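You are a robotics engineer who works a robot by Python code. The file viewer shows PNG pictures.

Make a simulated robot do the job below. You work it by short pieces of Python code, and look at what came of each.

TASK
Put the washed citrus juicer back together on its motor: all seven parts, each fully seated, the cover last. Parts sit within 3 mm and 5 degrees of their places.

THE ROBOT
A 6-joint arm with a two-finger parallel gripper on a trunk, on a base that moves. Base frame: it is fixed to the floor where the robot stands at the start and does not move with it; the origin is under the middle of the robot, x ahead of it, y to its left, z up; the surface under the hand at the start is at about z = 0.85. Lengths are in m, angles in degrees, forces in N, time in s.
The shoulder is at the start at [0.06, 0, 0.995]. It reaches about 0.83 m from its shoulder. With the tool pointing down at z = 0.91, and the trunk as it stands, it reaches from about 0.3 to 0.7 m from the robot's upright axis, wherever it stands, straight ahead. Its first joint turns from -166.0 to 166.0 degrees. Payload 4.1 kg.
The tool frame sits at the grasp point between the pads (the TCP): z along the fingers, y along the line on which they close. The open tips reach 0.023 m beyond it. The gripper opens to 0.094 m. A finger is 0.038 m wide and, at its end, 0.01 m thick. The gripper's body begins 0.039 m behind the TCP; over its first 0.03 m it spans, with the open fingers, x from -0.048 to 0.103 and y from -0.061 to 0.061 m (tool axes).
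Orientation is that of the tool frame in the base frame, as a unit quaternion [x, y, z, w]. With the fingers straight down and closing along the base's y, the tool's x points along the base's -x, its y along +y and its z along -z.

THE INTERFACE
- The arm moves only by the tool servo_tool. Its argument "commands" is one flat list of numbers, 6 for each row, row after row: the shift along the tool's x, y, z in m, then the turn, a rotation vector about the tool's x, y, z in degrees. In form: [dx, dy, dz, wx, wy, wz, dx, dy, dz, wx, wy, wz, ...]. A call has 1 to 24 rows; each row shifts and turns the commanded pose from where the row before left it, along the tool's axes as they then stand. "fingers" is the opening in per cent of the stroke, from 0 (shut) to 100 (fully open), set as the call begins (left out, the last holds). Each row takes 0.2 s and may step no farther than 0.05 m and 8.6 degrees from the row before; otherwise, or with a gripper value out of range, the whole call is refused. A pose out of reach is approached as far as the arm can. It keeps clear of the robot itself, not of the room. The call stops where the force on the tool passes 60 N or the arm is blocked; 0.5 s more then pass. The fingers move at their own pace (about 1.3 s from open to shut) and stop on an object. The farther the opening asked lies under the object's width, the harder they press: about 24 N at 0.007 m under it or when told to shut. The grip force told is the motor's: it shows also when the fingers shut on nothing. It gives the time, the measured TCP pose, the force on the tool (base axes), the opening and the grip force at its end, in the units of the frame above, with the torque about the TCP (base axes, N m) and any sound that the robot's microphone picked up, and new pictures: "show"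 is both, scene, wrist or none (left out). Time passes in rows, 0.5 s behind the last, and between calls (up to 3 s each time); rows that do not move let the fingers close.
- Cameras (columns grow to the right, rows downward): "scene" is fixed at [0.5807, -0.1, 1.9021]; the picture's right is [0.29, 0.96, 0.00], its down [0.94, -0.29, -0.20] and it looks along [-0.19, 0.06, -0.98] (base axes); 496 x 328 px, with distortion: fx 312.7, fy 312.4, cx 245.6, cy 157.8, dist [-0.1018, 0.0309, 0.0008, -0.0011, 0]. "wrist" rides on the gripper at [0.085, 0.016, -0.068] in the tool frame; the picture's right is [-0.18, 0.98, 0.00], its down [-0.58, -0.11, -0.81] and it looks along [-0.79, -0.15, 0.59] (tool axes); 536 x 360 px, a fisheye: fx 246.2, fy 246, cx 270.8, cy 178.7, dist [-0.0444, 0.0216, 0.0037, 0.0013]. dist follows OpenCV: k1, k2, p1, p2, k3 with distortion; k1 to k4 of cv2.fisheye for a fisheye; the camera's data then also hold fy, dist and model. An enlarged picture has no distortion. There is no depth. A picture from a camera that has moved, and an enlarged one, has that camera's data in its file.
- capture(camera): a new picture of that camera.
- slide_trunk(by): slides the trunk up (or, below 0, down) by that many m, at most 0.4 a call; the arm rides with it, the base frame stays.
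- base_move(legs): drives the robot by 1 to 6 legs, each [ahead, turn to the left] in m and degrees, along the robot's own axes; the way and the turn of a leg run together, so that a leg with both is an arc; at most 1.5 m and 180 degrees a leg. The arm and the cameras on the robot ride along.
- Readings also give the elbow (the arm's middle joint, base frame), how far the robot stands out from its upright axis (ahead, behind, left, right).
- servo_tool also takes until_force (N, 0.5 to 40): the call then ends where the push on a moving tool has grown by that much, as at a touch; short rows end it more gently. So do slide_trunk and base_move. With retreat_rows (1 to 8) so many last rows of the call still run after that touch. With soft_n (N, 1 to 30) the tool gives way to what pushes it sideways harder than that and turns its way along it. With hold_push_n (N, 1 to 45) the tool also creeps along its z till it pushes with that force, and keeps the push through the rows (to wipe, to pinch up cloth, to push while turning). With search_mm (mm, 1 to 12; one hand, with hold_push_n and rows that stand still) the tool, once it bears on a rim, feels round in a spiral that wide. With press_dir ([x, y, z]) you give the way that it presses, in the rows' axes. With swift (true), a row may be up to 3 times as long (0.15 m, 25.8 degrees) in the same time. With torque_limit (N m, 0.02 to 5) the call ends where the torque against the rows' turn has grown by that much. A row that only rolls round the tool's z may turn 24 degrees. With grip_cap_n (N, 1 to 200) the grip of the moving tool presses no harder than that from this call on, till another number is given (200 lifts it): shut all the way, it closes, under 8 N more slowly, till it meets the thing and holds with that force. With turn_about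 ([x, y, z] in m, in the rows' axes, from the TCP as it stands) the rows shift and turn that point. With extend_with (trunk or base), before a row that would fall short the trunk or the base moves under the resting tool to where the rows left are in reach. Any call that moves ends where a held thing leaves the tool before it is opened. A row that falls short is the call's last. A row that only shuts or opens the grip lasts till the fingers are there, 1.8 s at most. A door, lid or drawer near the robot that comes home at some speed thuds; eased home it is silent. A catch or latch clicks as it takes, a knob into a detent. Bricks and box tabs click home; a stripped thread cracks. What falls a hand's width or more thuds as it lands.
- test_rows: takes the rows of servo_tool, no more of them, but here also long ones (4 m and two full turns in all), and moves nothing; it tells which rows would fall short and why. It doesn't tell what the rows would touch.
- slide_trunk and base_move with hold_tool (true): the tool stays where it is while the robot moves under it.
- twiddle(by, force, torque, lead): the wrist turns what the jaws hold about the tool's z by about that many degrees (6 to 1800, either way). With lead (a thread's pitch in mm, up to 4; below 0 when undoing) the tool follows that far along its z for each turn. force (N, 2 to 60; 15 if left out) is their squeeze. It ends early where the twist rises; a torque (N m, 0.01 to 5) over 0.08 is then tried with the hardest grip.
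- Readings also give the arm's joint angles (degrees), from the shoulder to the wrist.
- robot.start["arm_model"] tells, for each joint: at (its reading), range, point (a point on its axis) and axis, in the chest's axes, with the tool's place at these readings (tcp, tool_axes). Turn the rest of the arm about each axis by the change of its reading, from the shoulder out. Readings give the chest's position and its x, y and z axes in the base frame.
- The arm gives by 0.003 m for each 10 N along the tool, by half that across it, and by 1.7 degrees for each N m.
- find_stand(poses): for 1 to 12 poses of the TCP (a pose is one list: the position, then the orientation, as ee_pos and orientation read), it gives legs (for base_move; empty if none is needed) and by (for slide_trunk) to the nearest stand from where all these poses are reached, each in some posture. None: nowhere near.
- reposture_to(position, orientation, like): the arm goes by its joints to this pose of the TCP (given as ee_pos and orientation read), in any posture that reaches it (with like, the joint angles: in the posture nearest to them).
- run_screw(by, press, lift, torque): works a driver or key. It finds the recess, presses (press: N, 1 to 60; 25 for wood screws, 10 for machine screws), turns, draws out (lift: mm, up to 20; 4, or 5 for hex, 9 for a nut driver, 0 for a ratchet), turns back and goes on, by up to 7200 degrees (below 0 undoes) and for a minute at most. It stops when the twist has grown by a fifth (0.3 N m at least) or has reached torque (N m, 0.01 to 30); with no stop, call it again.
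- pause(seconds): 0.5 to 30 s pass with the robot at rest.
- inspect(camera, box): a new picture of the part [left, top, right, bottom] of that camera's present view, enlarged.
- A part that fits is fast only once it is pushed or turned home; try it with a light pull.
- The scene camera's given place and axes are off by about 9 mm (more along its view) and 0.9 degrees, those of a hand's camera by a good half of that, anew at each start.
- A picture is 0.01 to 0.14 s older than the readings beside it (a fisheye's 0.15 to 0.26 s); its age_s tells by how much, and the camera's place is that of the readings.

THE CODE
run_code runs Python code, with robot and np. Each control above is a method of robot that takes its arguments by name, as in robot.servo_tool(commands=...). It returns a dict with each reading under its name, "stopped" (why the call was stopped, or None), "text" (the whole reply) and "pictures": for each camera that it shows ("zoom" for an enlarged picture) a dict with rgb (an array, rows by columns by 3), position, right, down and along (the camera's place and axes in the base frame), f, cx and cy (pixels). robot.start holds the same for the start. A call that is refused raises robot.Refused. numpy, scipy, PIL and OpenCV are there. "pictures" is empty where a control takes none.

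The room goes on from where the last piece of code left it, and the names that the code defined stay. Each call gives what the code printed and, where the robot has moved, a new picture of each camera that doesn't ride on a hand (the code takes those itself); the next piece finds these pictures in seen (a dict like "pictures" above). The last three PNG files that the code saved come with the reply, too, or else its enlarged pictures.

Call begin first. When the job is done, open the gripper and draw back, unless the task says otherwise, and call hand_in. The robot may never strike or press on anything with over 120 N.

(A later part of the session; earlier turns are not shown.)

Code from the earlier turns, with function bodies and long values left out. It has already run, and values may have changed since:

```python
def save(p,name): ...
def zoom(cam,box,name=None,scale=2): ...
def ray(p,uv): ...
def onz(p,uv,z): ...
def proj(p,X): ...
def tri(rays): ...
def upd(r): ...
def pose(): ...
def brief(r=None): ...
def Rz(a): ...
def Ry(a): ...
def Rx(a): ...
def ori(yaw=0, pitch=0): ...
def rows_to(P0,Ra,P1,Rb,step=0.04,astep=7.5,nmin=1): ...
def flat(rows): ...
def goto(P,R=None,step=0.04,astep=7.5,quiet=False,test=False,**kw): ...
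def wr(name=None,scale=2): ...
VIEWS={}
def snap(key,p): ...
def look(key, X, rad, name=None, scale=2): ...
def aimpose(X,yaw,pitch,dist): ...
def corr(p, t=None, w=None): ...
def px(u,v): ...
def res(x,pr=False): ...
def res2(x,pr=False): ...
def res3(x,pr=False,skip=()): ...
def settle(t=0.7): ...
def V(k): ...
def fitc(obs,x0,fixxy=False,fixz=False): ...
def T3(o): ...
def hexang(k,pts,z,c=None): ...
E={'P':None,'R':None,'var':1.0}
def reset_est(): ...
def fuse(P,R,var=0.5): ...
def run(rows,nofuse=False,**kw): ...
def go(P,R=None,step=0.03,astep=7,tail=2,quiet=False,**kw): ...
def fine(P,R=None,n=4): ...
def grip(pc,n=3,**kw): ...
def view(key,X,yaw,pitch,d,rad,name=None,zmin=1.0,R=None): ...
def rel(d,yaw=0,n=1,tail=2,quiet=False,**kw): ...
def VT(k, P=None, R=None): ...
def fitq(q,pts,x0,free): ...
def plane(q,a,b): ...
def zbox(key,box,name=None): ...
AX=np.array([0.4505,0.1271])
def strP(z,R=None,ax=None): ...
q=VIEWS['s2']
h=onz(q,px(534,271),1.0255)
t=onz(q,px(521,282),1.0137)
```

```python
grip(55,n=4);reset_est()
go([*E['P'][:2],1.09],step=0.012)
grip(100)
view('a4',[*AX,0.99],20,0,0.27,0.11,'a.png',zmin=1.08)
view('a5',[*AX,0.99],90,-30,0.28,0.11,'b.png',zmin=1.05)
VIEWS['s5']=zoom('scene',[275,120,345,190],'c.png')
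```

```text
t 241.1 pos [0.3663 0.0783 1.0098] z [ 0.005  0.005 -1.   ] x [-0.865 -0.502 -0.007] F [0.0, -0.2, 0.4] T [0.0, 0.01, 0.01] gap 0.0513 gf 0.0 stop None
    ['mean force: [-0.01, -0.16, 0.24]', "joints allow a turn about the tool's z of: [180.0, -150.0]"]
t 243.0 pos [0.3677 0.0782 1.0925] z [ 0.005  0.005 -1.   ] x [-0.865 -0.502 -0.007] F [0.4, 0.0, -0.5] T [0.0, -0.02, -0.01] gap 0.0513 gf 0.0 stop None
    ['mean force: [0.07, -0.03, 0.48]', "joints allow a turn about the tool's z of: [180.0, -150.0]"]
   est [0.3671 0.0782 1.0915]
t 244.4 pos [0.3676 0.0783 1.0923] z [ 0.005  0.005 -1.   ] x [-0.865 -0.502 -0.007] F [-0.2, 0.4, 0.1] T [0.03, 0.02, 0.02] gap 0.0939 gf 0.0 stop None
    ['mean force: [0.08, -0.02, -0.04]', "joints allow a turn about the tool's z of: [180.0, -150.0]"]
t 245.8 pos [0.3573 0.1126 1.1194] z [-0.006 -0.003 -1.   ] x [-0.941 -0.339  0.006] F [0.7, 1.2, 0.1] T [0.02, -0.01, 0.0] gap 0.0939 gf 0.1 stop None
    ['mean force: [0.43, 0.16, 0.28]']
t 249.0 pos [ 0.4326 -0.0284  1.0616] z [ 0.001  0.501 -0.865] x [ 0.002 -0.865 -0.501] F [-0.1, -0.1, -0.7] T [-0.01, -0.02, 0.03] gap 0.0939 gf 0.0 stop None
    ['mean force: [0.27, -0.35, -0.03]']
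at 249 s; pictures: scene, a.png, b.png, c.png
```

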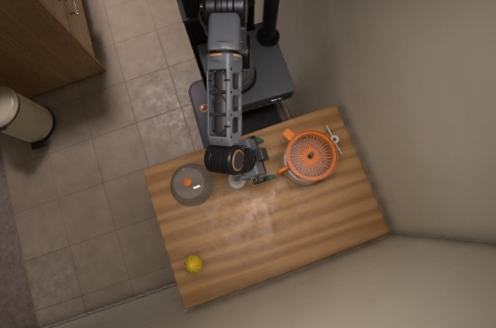

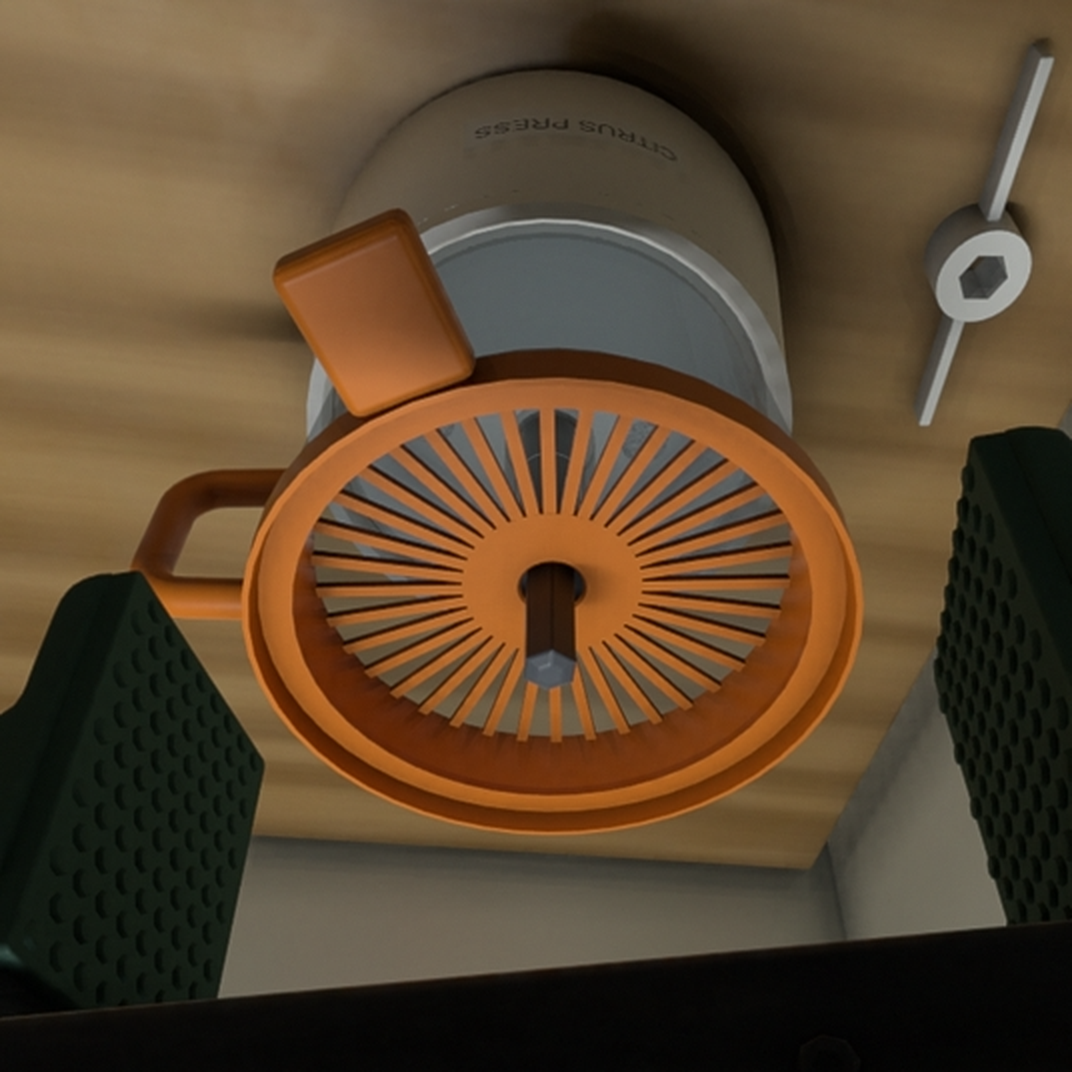

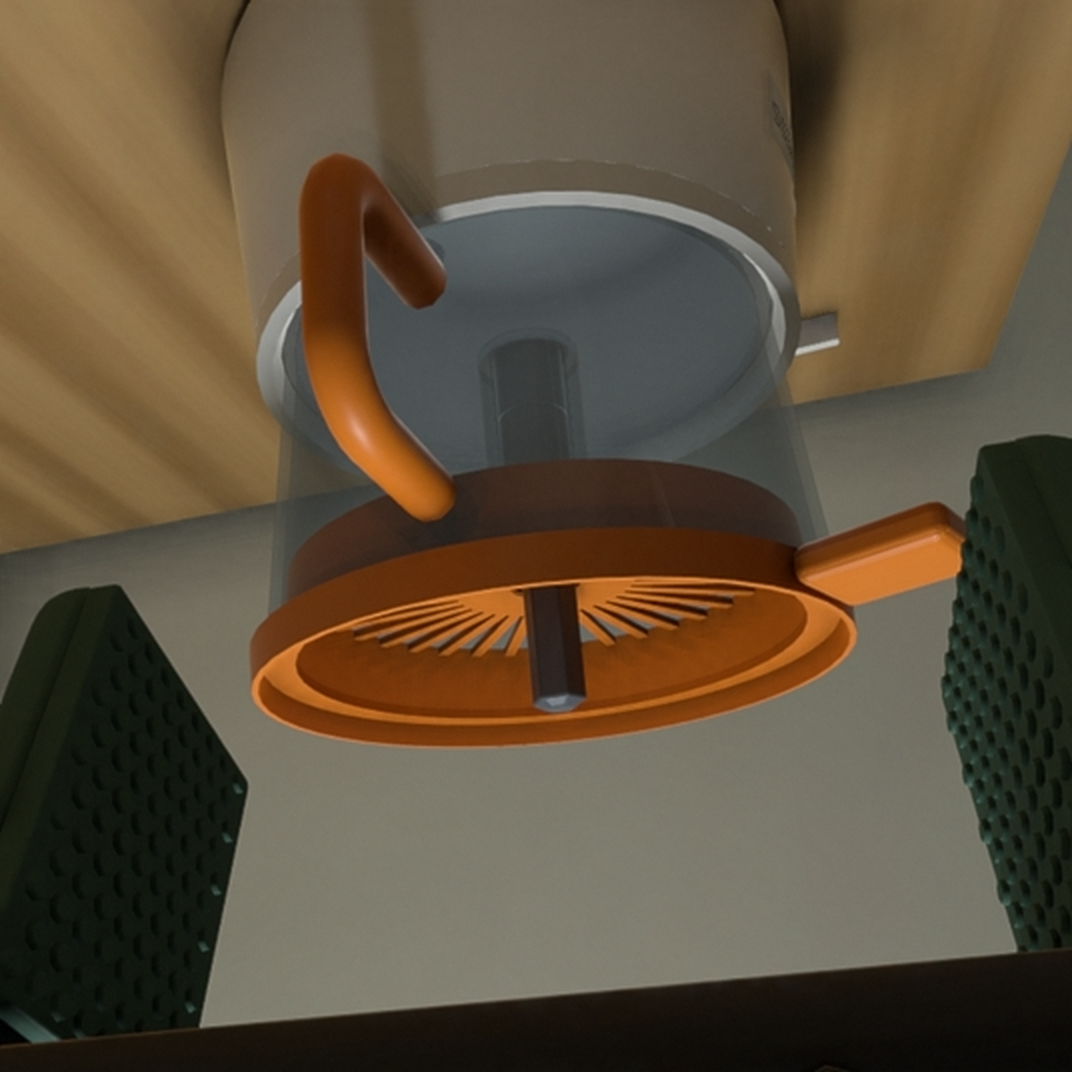

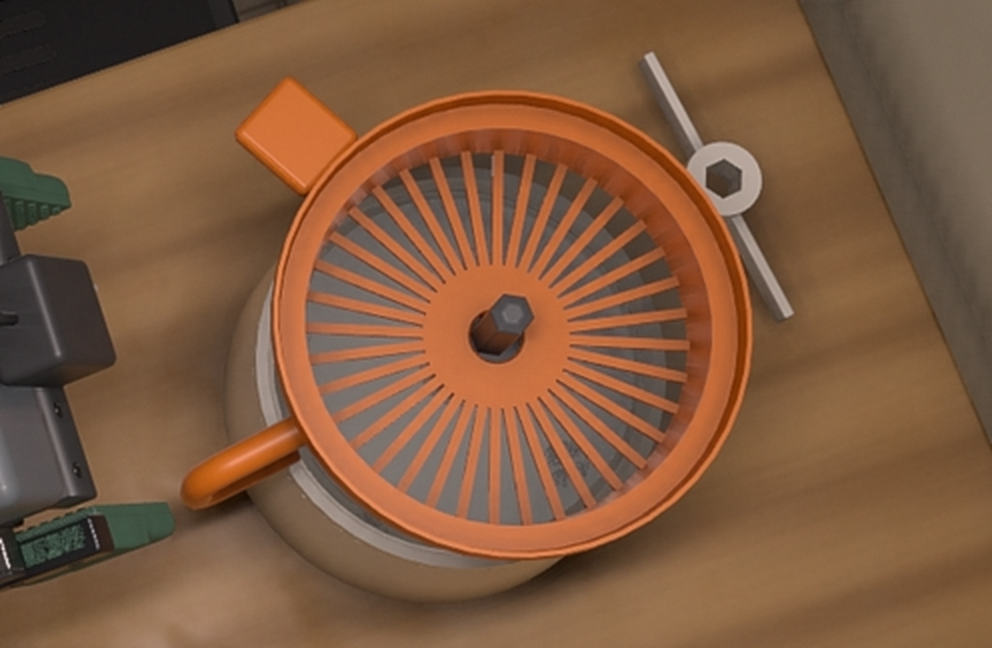

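```python
print('tip',T3({'a4':(551,674),'a5':(559,706)}))
print('lip',fitc({'a4':[(243,605),(555,377),(863,600),(550,836)],'a5':[(251,690),(858,635),(560,576),(480,747)]},[*AX,1.006,0.0758]))
PAD=np.array([0.4050,0.2575])
go([0.40,0.0,1.11],ori(60,0),quiet=True,fingers=48)
go([*PAD,1.10],ori(8.7,0))
r=go([*PAD,0.98],step=0.01,until_force=3)
if not r['stopped']:
    r=go([*PAD,0.925],step=0.006,until_force=3)
if not r['stopped']:
    fine([*PAD,0.92],ori(8.7,0))
settle(0.5);snap('g12',wr('a.png'));look('g12_z',[*PAD,0.865],0.04,'b.png')
zoom('scene',[275,95,375,190],'c.png')
```

```text
tip (array([0.4492, 0.1276, 1.0135]), array([0.44, 0.44]))
lip (array([0.45  , 0.1282, 1.0074, 0.0757]), np.float64(0.48))
t 253.2 pos [0.4032 0.2575 1.0994] z [ 0.    -0.004 -1.   ] x [-0.988 -0.154  0.   ] F [0.3, 0.2, -0.3] T [0.03, -0.02, 0.0] gap 0.0455 gf 0.1 stop None
    ['mean force: [0.17, 0.85, 0.34]', "joints allow a turn about the tool's z of: [140.0, -200.0]"]
   est [0.4038 0.2575 1.0996]
t 258.6 pos [0.404  0.258  0.9808] z [ 0.    -0.002 -1.   ] x [-0.988 -0.156  0.   ] F [0.1, 0.3, 0.5] T [0.0, 0.0, 0.03] gap 0.0455 gf 0.1 stop None
    ['mean force: [0.03, 0.04, -0.32]', "joints allow a turn about the tool's z of: [140.0, -200.0]"]
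   est [0.4044 0.2578 0.9805]
t 261.4 pos [0.4046 0.2565 0.9246] z [ 0.    -0.002 -1.   ] x [-0.988 -0.156  0.   ] F [0.4, -0.4, -0.7] T [0.0, 0.04, 0.01] gap 0.0455 gf 0.1 stop None
    ['mean force: [-0.09, 0.02, 0.16]', "joints allow a turn about the tool's z of: [140.0, -200.0]"]
   est [0.4048 0.257  0.9248]
t 264.3 pos [0.4052 0.2576 0.92  ] z [-0.004 -0.    -1.   ] x [-0.988 -0.152  0.004] F [0.0, -0.4, -0.4] T [0.02, 0.02, -0.03] gap 0.0455 gf 0.0 stop None
    ["joints allow a turn about the tool's z of: [140.0, -200.0]"]
   est [0.405  0.2575 0.92  ]
at 265 s; pictures: scene, a.png, b.png, c.png
```

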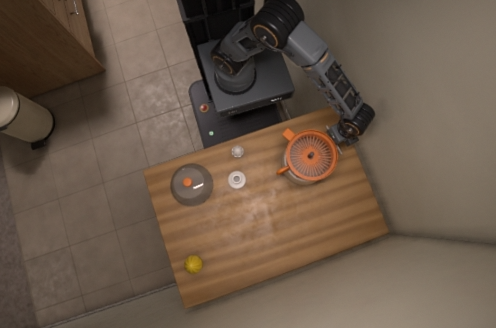

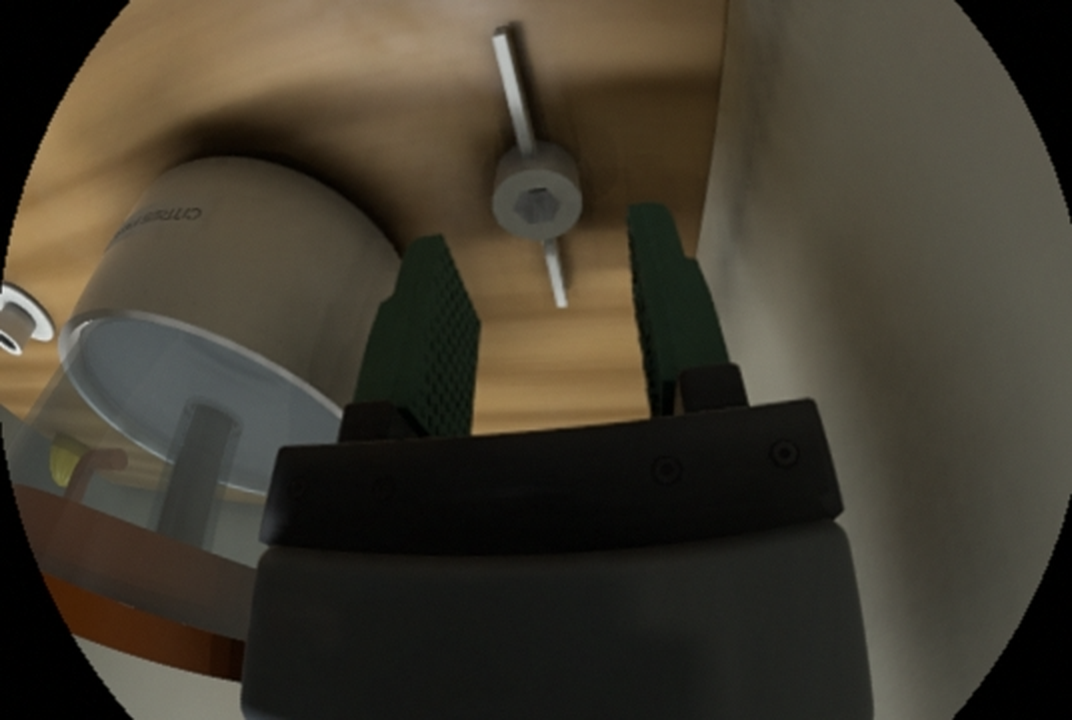

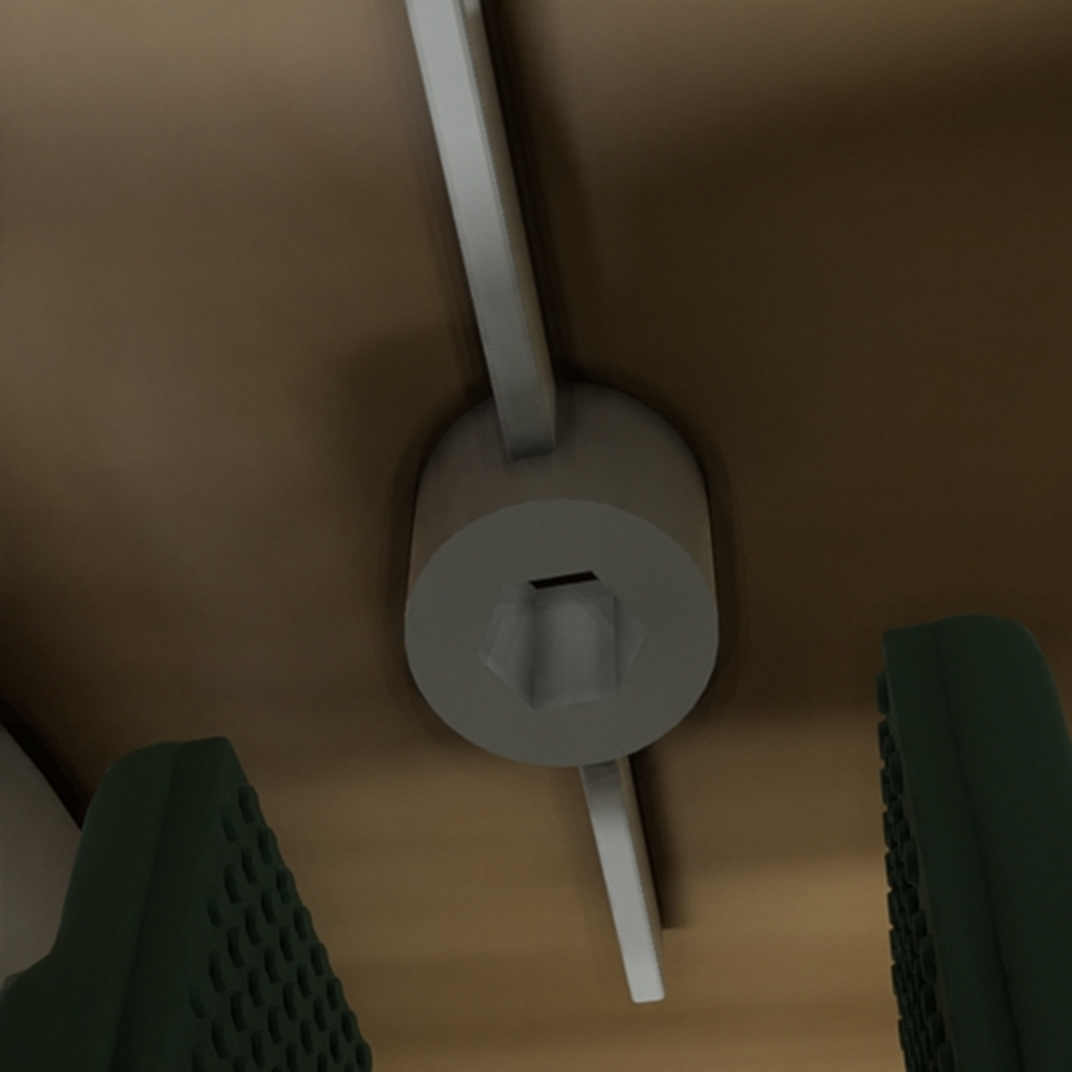

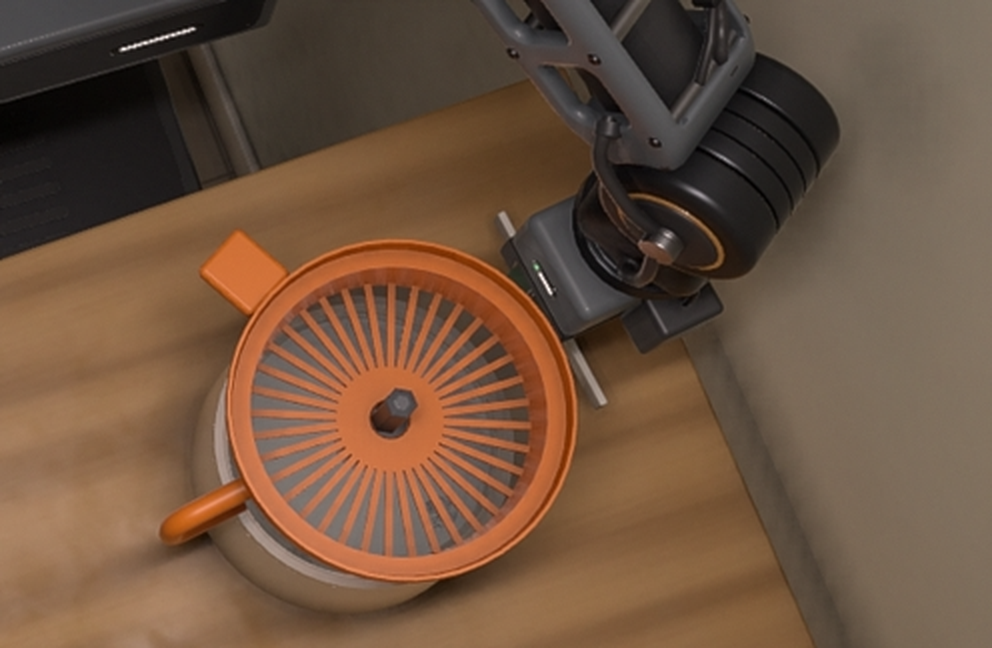

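```python
q=VT('g12_z')
pts=[(404,630),(560,499),(719,630),(562,767),(450,536),(672,535)]
c,e=fitq(q,pts,[0,0,0.92-0.8657,0.014],[0,1,3]);print(c,e)
d=E['R']@np.array([c[0]-0.0005,c[1],0]);print(d)
r=go([*(E['P'][:2]+d[:2]),0.8745],ori(8.7,0),step=0.004,until_force=2.5)
if not r['stopped']:
    look('g13_z',[*PAD,0.865],0.04,'a.png')
    grip(0,n=4);settle(0.5);brief()
    zbox('h5',[225,80,315,170],'b.png')
```

```text
[ 0.0001 -0.0026  0.0543  0.0142] 0.07
[ 0.0008 -0.0025  0.    ]
t 267.8 pos [0.4057 0.2562 0.873 ] z [-0.004 -0.    -1.   ] x [-0.988 -0.152  0.004] F [1.0, -0.5, -0.8] T [-0.01, -0.02, 0.0] gap 0.0455 gf 0.0 stop None
    ['mean force: [-0.07, 0.13, -0.07]', "joints allow a turn about the tool's z of: [140.0, -200.0]"]
   est [0.4058 0.2554 0.874 ]
t 269.4 pos [0.4059 0.2558 0.8748] z [-0.004 -0.    -1.   ] x [-0.988 -0.152  0.004] F [-0.5, -0.4, 0.5] T [-0.02, -0.03, -0.01] gap 0.028 gf 24.3 stop None
    ['mean force: [-0.07, 0.16, 0.4]', "joints allow a turn about the tool's z of: [140.0, -200.0]"]
t 269.9 pos [0.4059 0.2558 0.8748] z [-0.004 -0.    -1.   ] x [-0.988 -0.152  0.004] F [-1.0, -0.8, 1.4] T [-0.05, 0.02, 0.03] gap 0.028 gf 24.6 stop None
    ['mean force: [0.25, -0.13, 0.97]']
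at 270 s; pictures: scene, a.png, b.png
```

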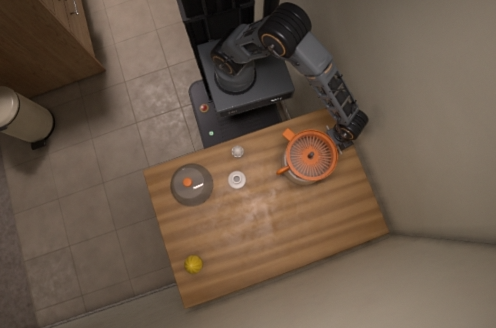

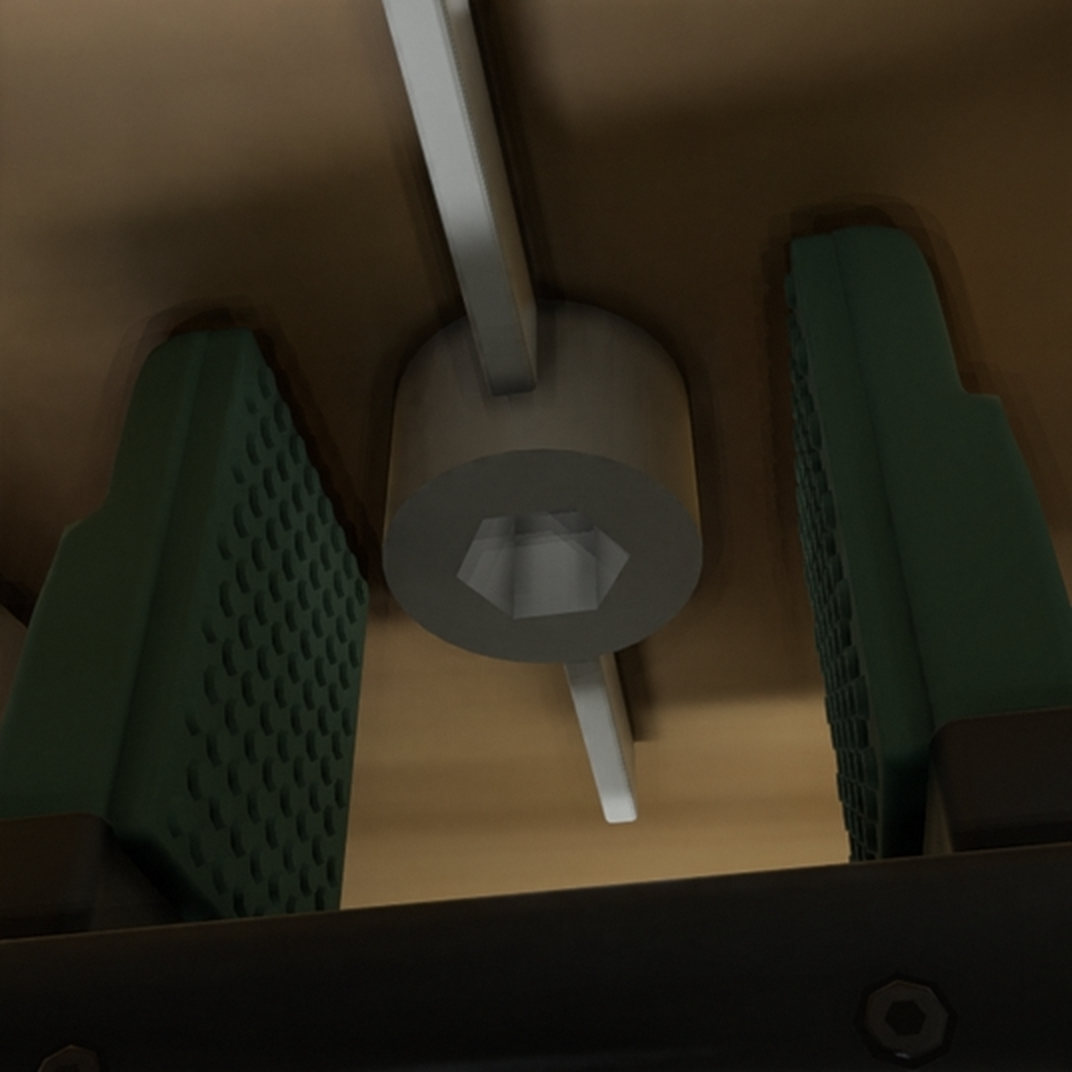

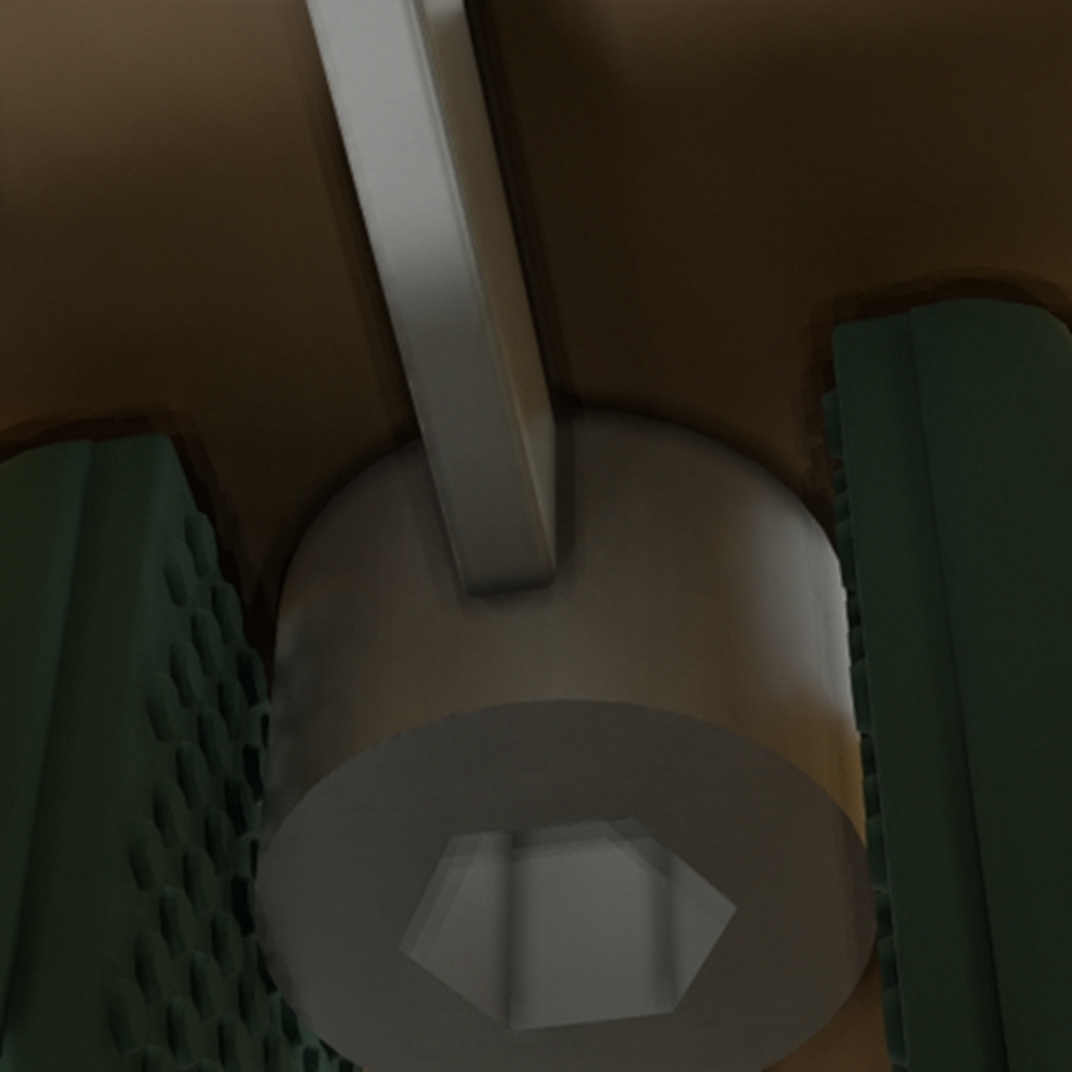

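```python
ZP=0.8742
q=VT('h5')
X=np.array([onz(q,px(*uv),ZP-0.8657) for uv in [(398,947),(452,837),(632,817),(738,908),(673,1012),(512,1031)]]);c=X.mean(0);print(c,np.linalg.norm(X-c,axis=1))
print(np.degrees(np.arctan2(X[:,1]-c[1],X[:,0]-c[0]))%60)
go([*E['P'][:2],0.90],step=0.005,until_force=3)
go([*E['P'][:2],1.10],step=0.015)
AX=np.array([0.4500,0.1272])
Rp=ori(34.0,0)
PH=np.array([c[0],c[1],0])
go([*(AX-(Rp@PH)[:2]),1.09],Rp,step=0.02,astep=5)
fine([*(AX-(Rp@PH)[:2]),1.055],Rp)
settle(0.5);zbox('h6',[225,70,315,160],'a.png');wr('b.png')
```

```text
[-0.0002 -0.0002  0.0085] [0.0079 0.0079 0.0078 0.0078 0.0078 0.0078]
[30.9109 30.0813 31.1973 30.2337 30.2091 29.8537]
t 271.7 pos [0.4066 0.2566 0.9   ] z [-0.004 -0.    -1.   ] x [-0.988 -0.152  0.004] F [0.5, 0.5, -0.6] T [0.0, 0.01, -0.03] gap 0.028 gf 23.9 stop None
    ['mean force: [0.03, -0.23, -0.25]', "joints allow a turn about the tool's z of: [140.0, -200.0]"]
   est [0.4061 0.2558 0.9   ]
t 275.0 pos [0.4056 0.2558 1.1004] z [-0.004 -0.    -1.   ] x [-0.988 -0.152  0.004] F [0.0, -0.1, -0.3] T [0.0, -0.01, -0.03] gap 0.028 gf 24.3 stop None
    ['mean force: [0.25, -0.04, 0.22]', "joints allow a turn about the tool's z of: [140.0, -200.0]"]
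   est [0.4058 0.2558 1.1002]
t 276.9 pos [0.4505 0.1271 1.0907] z [ 0.002  0.001 -1.   ] x [-0.827 -0.562 -0.002] F [0.0, 0.0, 0.3] T [0.02, 0.03, 0.01] gap 0.028 gf 24.2 stop None
    ['mean force: [-0.1, -0.74, -0.02]', "joints allow a turn about the tool's z of: [180.0, -150.0]"]
   est [0.4502 0.1271 1.0904]
t 280.3 pos [0.4507 0.1264 1.0558] z [-0.004 -0.001 -1.   ] x [-0.828 -0.56   0.004] F [0.0, -1.1, -0.4] T [0.0, 0.02, 0.0] gap 0.028 gf 24.1 stop None
    ["joints allow a turn about the tool's z of: [180.0, -150.0]"]
   est [0.4497 0.1272 1.055 ]
at 281 s; pictures: scene, a.png, b.png
```

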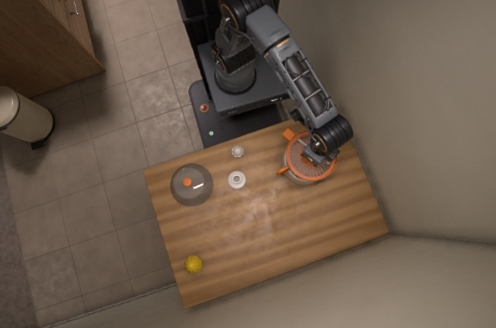

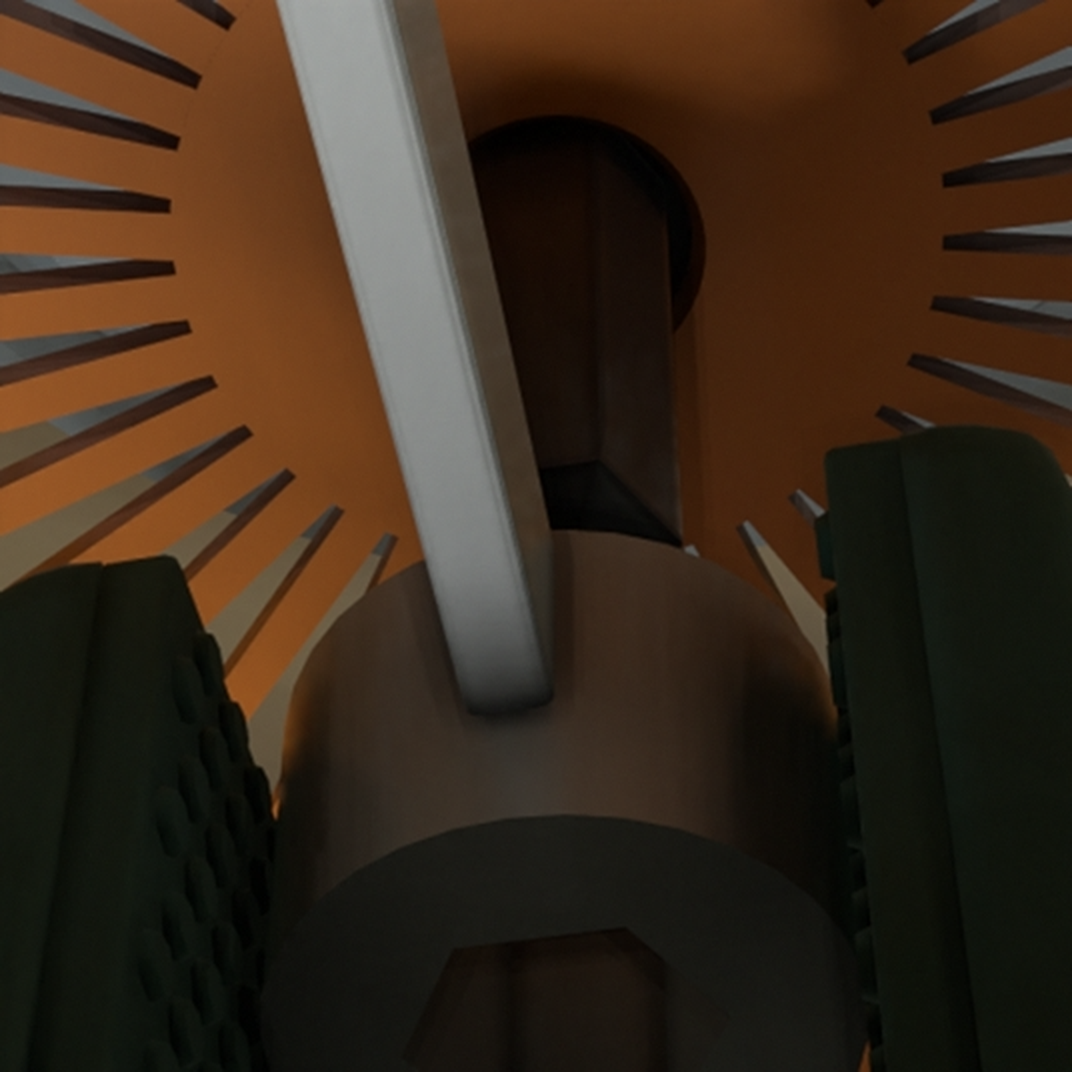

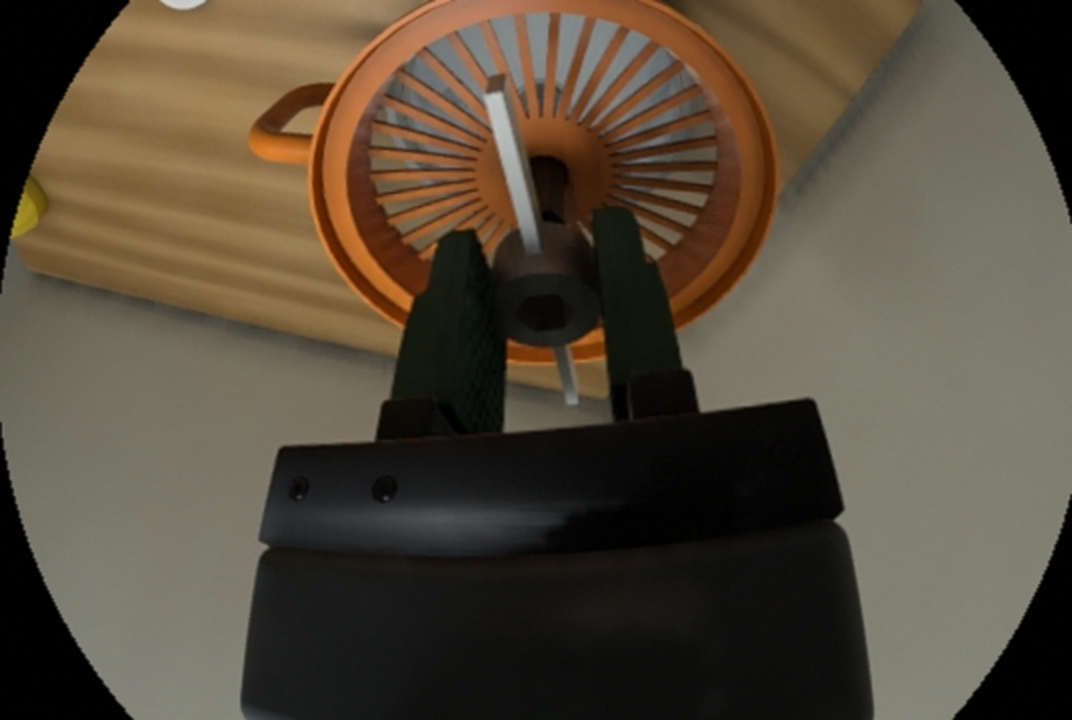

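```python
q=VT('h6')
for zc in (1.0095,1.0105,1.0115):
    a=onz(q,px(602,461),1.0553-zc);b=onz(q,px(682,541),1.0553-zc)
    print(zc,a-[0.006,0.00346,0],b-[0,0.00693,0],np.linalg.norm(a-b))
print(fitq(q,[(470,145),(565,115),(665,158),(705,245),(680,328)],[0,0,1.0553-0.9795,0.0092],[0,1,3]))
```

```text
1.0095 [-0.0022 -0.0008  0.0458] [-0.0021 -0.0008  0.0458] 0.006926567331610499
1.0105 [-0.0014 -0.0007  0.0448] [-0.0014 -0.0007  0.0448] 0.00686830125713474
1.0115 [-0.0007 -0.0006  0.0438] [-0.0006 -0.0006  0.0438] 0.006810035182658953
(array([-0.0026, -0.0008,  0.0758,  0.0092]), np.float64(0.08))
at 281 s; pictures: none, as the robot has not moved
```

```python
rel(E['R']@np.array([-0.0009,-0.0005,0]),quiet=True)
r=rel([0,0,1.026-E['P'][2]],n=16,until_force=3)
if not r['stopped']:
    r=rel([0,0,1.001-E['P'][2]],n=14,until_force=4)
settle(0.7);brief();zbox('h7',[215,90,325,200],'a.png');wr('b.png')
```

```text
t 285.3 pos [0.451  0.1261 1.025 ] z [-0.004 -0.001 -1.   ] x [-0.828 -0.56   0.004] F [-0.1, -0.4, 0.1] T [-0.02, -0.01, -0.01] gap 0.028 gf 23.9 stop None
    ['mean force: [-0.18, -0.03, -0.54]', "joints allow a turn about the tool's z of: [180.0, -150.0]"]
t 288.6 pos [0.4495 0.1257 1.0061] z [-0.004 -0.001 -1.   ] x [-0.828 -0.56   0.004] F [0.1, -1.3, 0.2] T [0.01, -0.04, 0.01] gap 0.028 gf 24.0 stop stopped in row 14: the force on the tool changed by as much as was asked; the commanded pose now lies on the row's line, as far along as the tool got
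    ["joints allow a turn about the tool's z of: [180.0, -150.0]", "stopped in row 14: the force on the tool changed by as much as was asked; the commanded pose now lies on the row's line, as far along as the tool got"]
t 289.3 pos [0.4495 0.1257 1.0061] z [-0.004 -0.001 -1.   ] x [-0.828 -0.56   0.004] F [-0.1, 0.3, 0.1] T [0.02, 0.0, 0.01] gap 0.028 gf 24.2 stop None
    ['mean force: [0.29, -0.21, 0.58]']
at 289 s; pictures: scene, a.png, b.png
```

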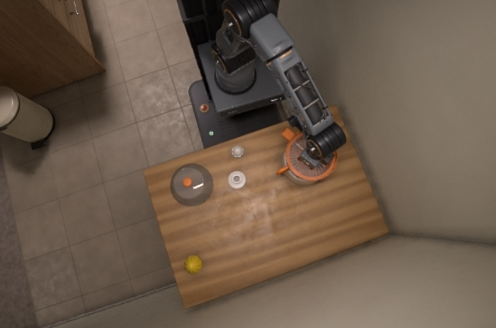

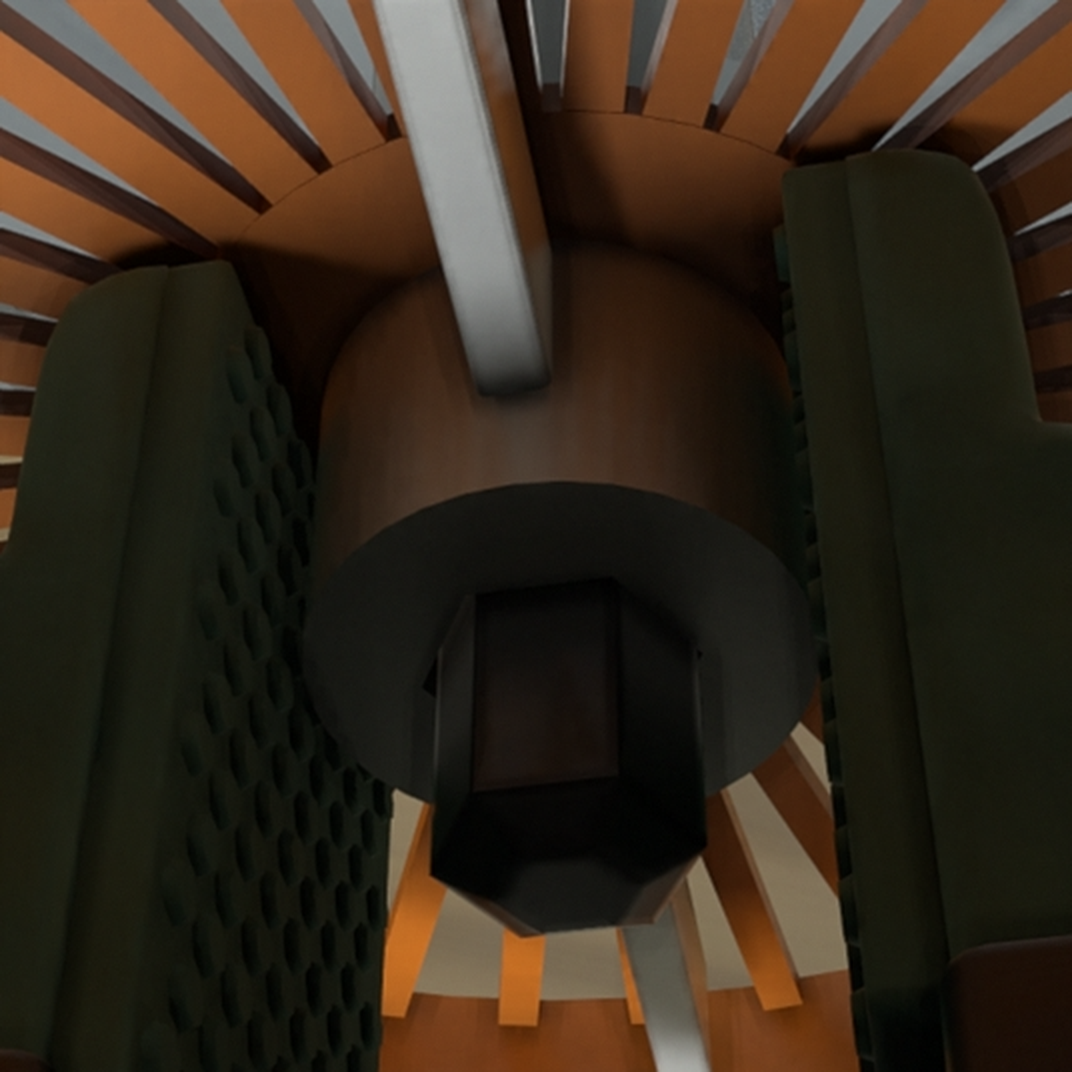

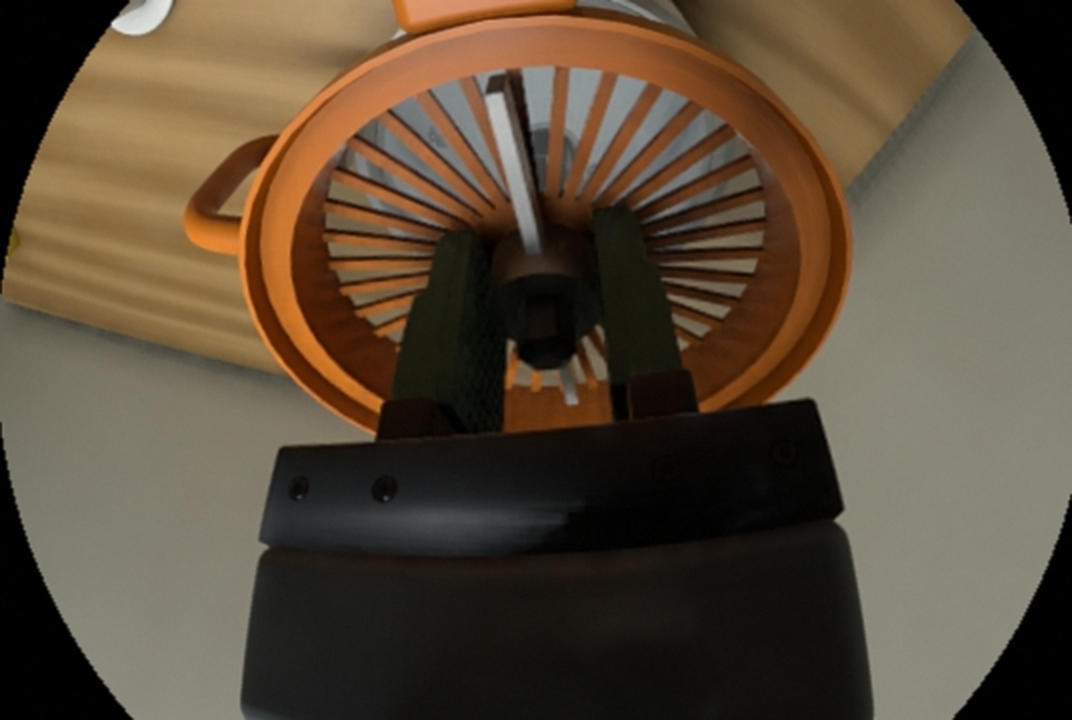

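```python
grip(48,n=4);reset_est()
go([*E['P'][:2],1.09],step=0.012)
grip(100,n=2)
view('a6',[*AX,0.995],75,0,0.24,0.08,'a.png',zmin=1.08)
SC=np.array([0.3482,-0.073])
X=np.array([onz(V('c0'),px(*uv),0.8638)[:2] for uv in [(525,375),(735,432),(820,595),(320,467),(272,610)]])
print(np.degrees(np.arctan2(*(X-SC)[:,::-1].T))%45)
go([*SC,1.09],ori(0,0),quiet=True,fingers=65)
go([*SC,0.94],ori(0,0),step=0.02)
fine([*SC,0.925],ori(0,0))
settle(0.5);snap('g14',wr('b.png'));look('g14_z',[*SC,0.865],0.04,'c.png')
```

```text
t 290.6 pos [0.4495 0.1258 1.006 ] z [-0.004 -0.001 -1.   ] x [-0.828 -0.56   0.004] F [-0.3, 0.2, -0.1] T [0.0, 0.01, -0.01] gap 0.0451 gf 0.1 stop None
    ['mean force: [0.06, -0.12, 0.11]', "joints allow a turn about the tool's z of: [180.0, -150.0]"]
t 292.7 pos [0.4499 0.1264 1.0919] z [-0.004 -0.001 -1.   ] x [-0.828 -0.56   0.004] F [-0.1, 0.3, 0.4] T [0.03, 0.0, 0.01] gap 0.0451 gf 0.0 stop None
    ['mean force: [-0.31, -0.08, 0.41]', "joints allow a turn about the tool's z of: [180.0, -150.0]"]
   est [0.4497 0.1262 1.0911]
t 294.1 pos [0.4498 0.1266 1.0916] z [-0.004 -0.001 -1.   ] x [-0.828 -0.56   0.004] F [-0.1, -0.1, -0.8] T [0.03, 0.0, 0.0] gap 0.0941 gf 0.0 stop None
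    ['mean force: [0.08, -0.28, -0.06]', "joints allow a turn about the tool's z of: [180.0, -150.0]"]
t 296.3 pos [0.4181 0.0597 1.1017] z [-0.001  0.002 -1.   ] x [-0.263 -0.965 -0.001] F [-0.3, 0.0, -0.3] T [0.0, -0.04, 0.01] gap 0.0941 gf 0.0 stop None
    ['mean force: [-0.21, 0.42, 0.08]']
[30.3733 30.218  28.139  32.7451 25.2436]
t 301.4 pos [ 0.3492 -0.0738  0.9396] z [-0.002 -0.006 -1.   ] x [-1.     0.002  0.002] F [0.3, -0.1, -0.8] T [-0.06, 0.02, 0.03] gap 0.0609 gf 0.1 stop None
    ['mean force: [0.17, 0.09, -0.32]', "joints allow a turn about the tool's z of: [180.0, -150.0]"]
   est [ 0.3488 -0.0735  0.9398]
t 304.3 pos [ 0.349  -0.0723  0.9246] z [ 0.    -0.002 -1.   ] x [-1.    -0.006  0.   ] F [-0.6, 0.0, 0.2] T [0.0, -0.02, 0.0] gap 0.0609 gf 0.1 stop None
    ["joints allow a turn about the tool's z of: [180.0, -150.0]"]
   est [ 0.3482 -0.073   0.925 ]
at 305 s; pictures: scene, a.png, b.png, c.png
```

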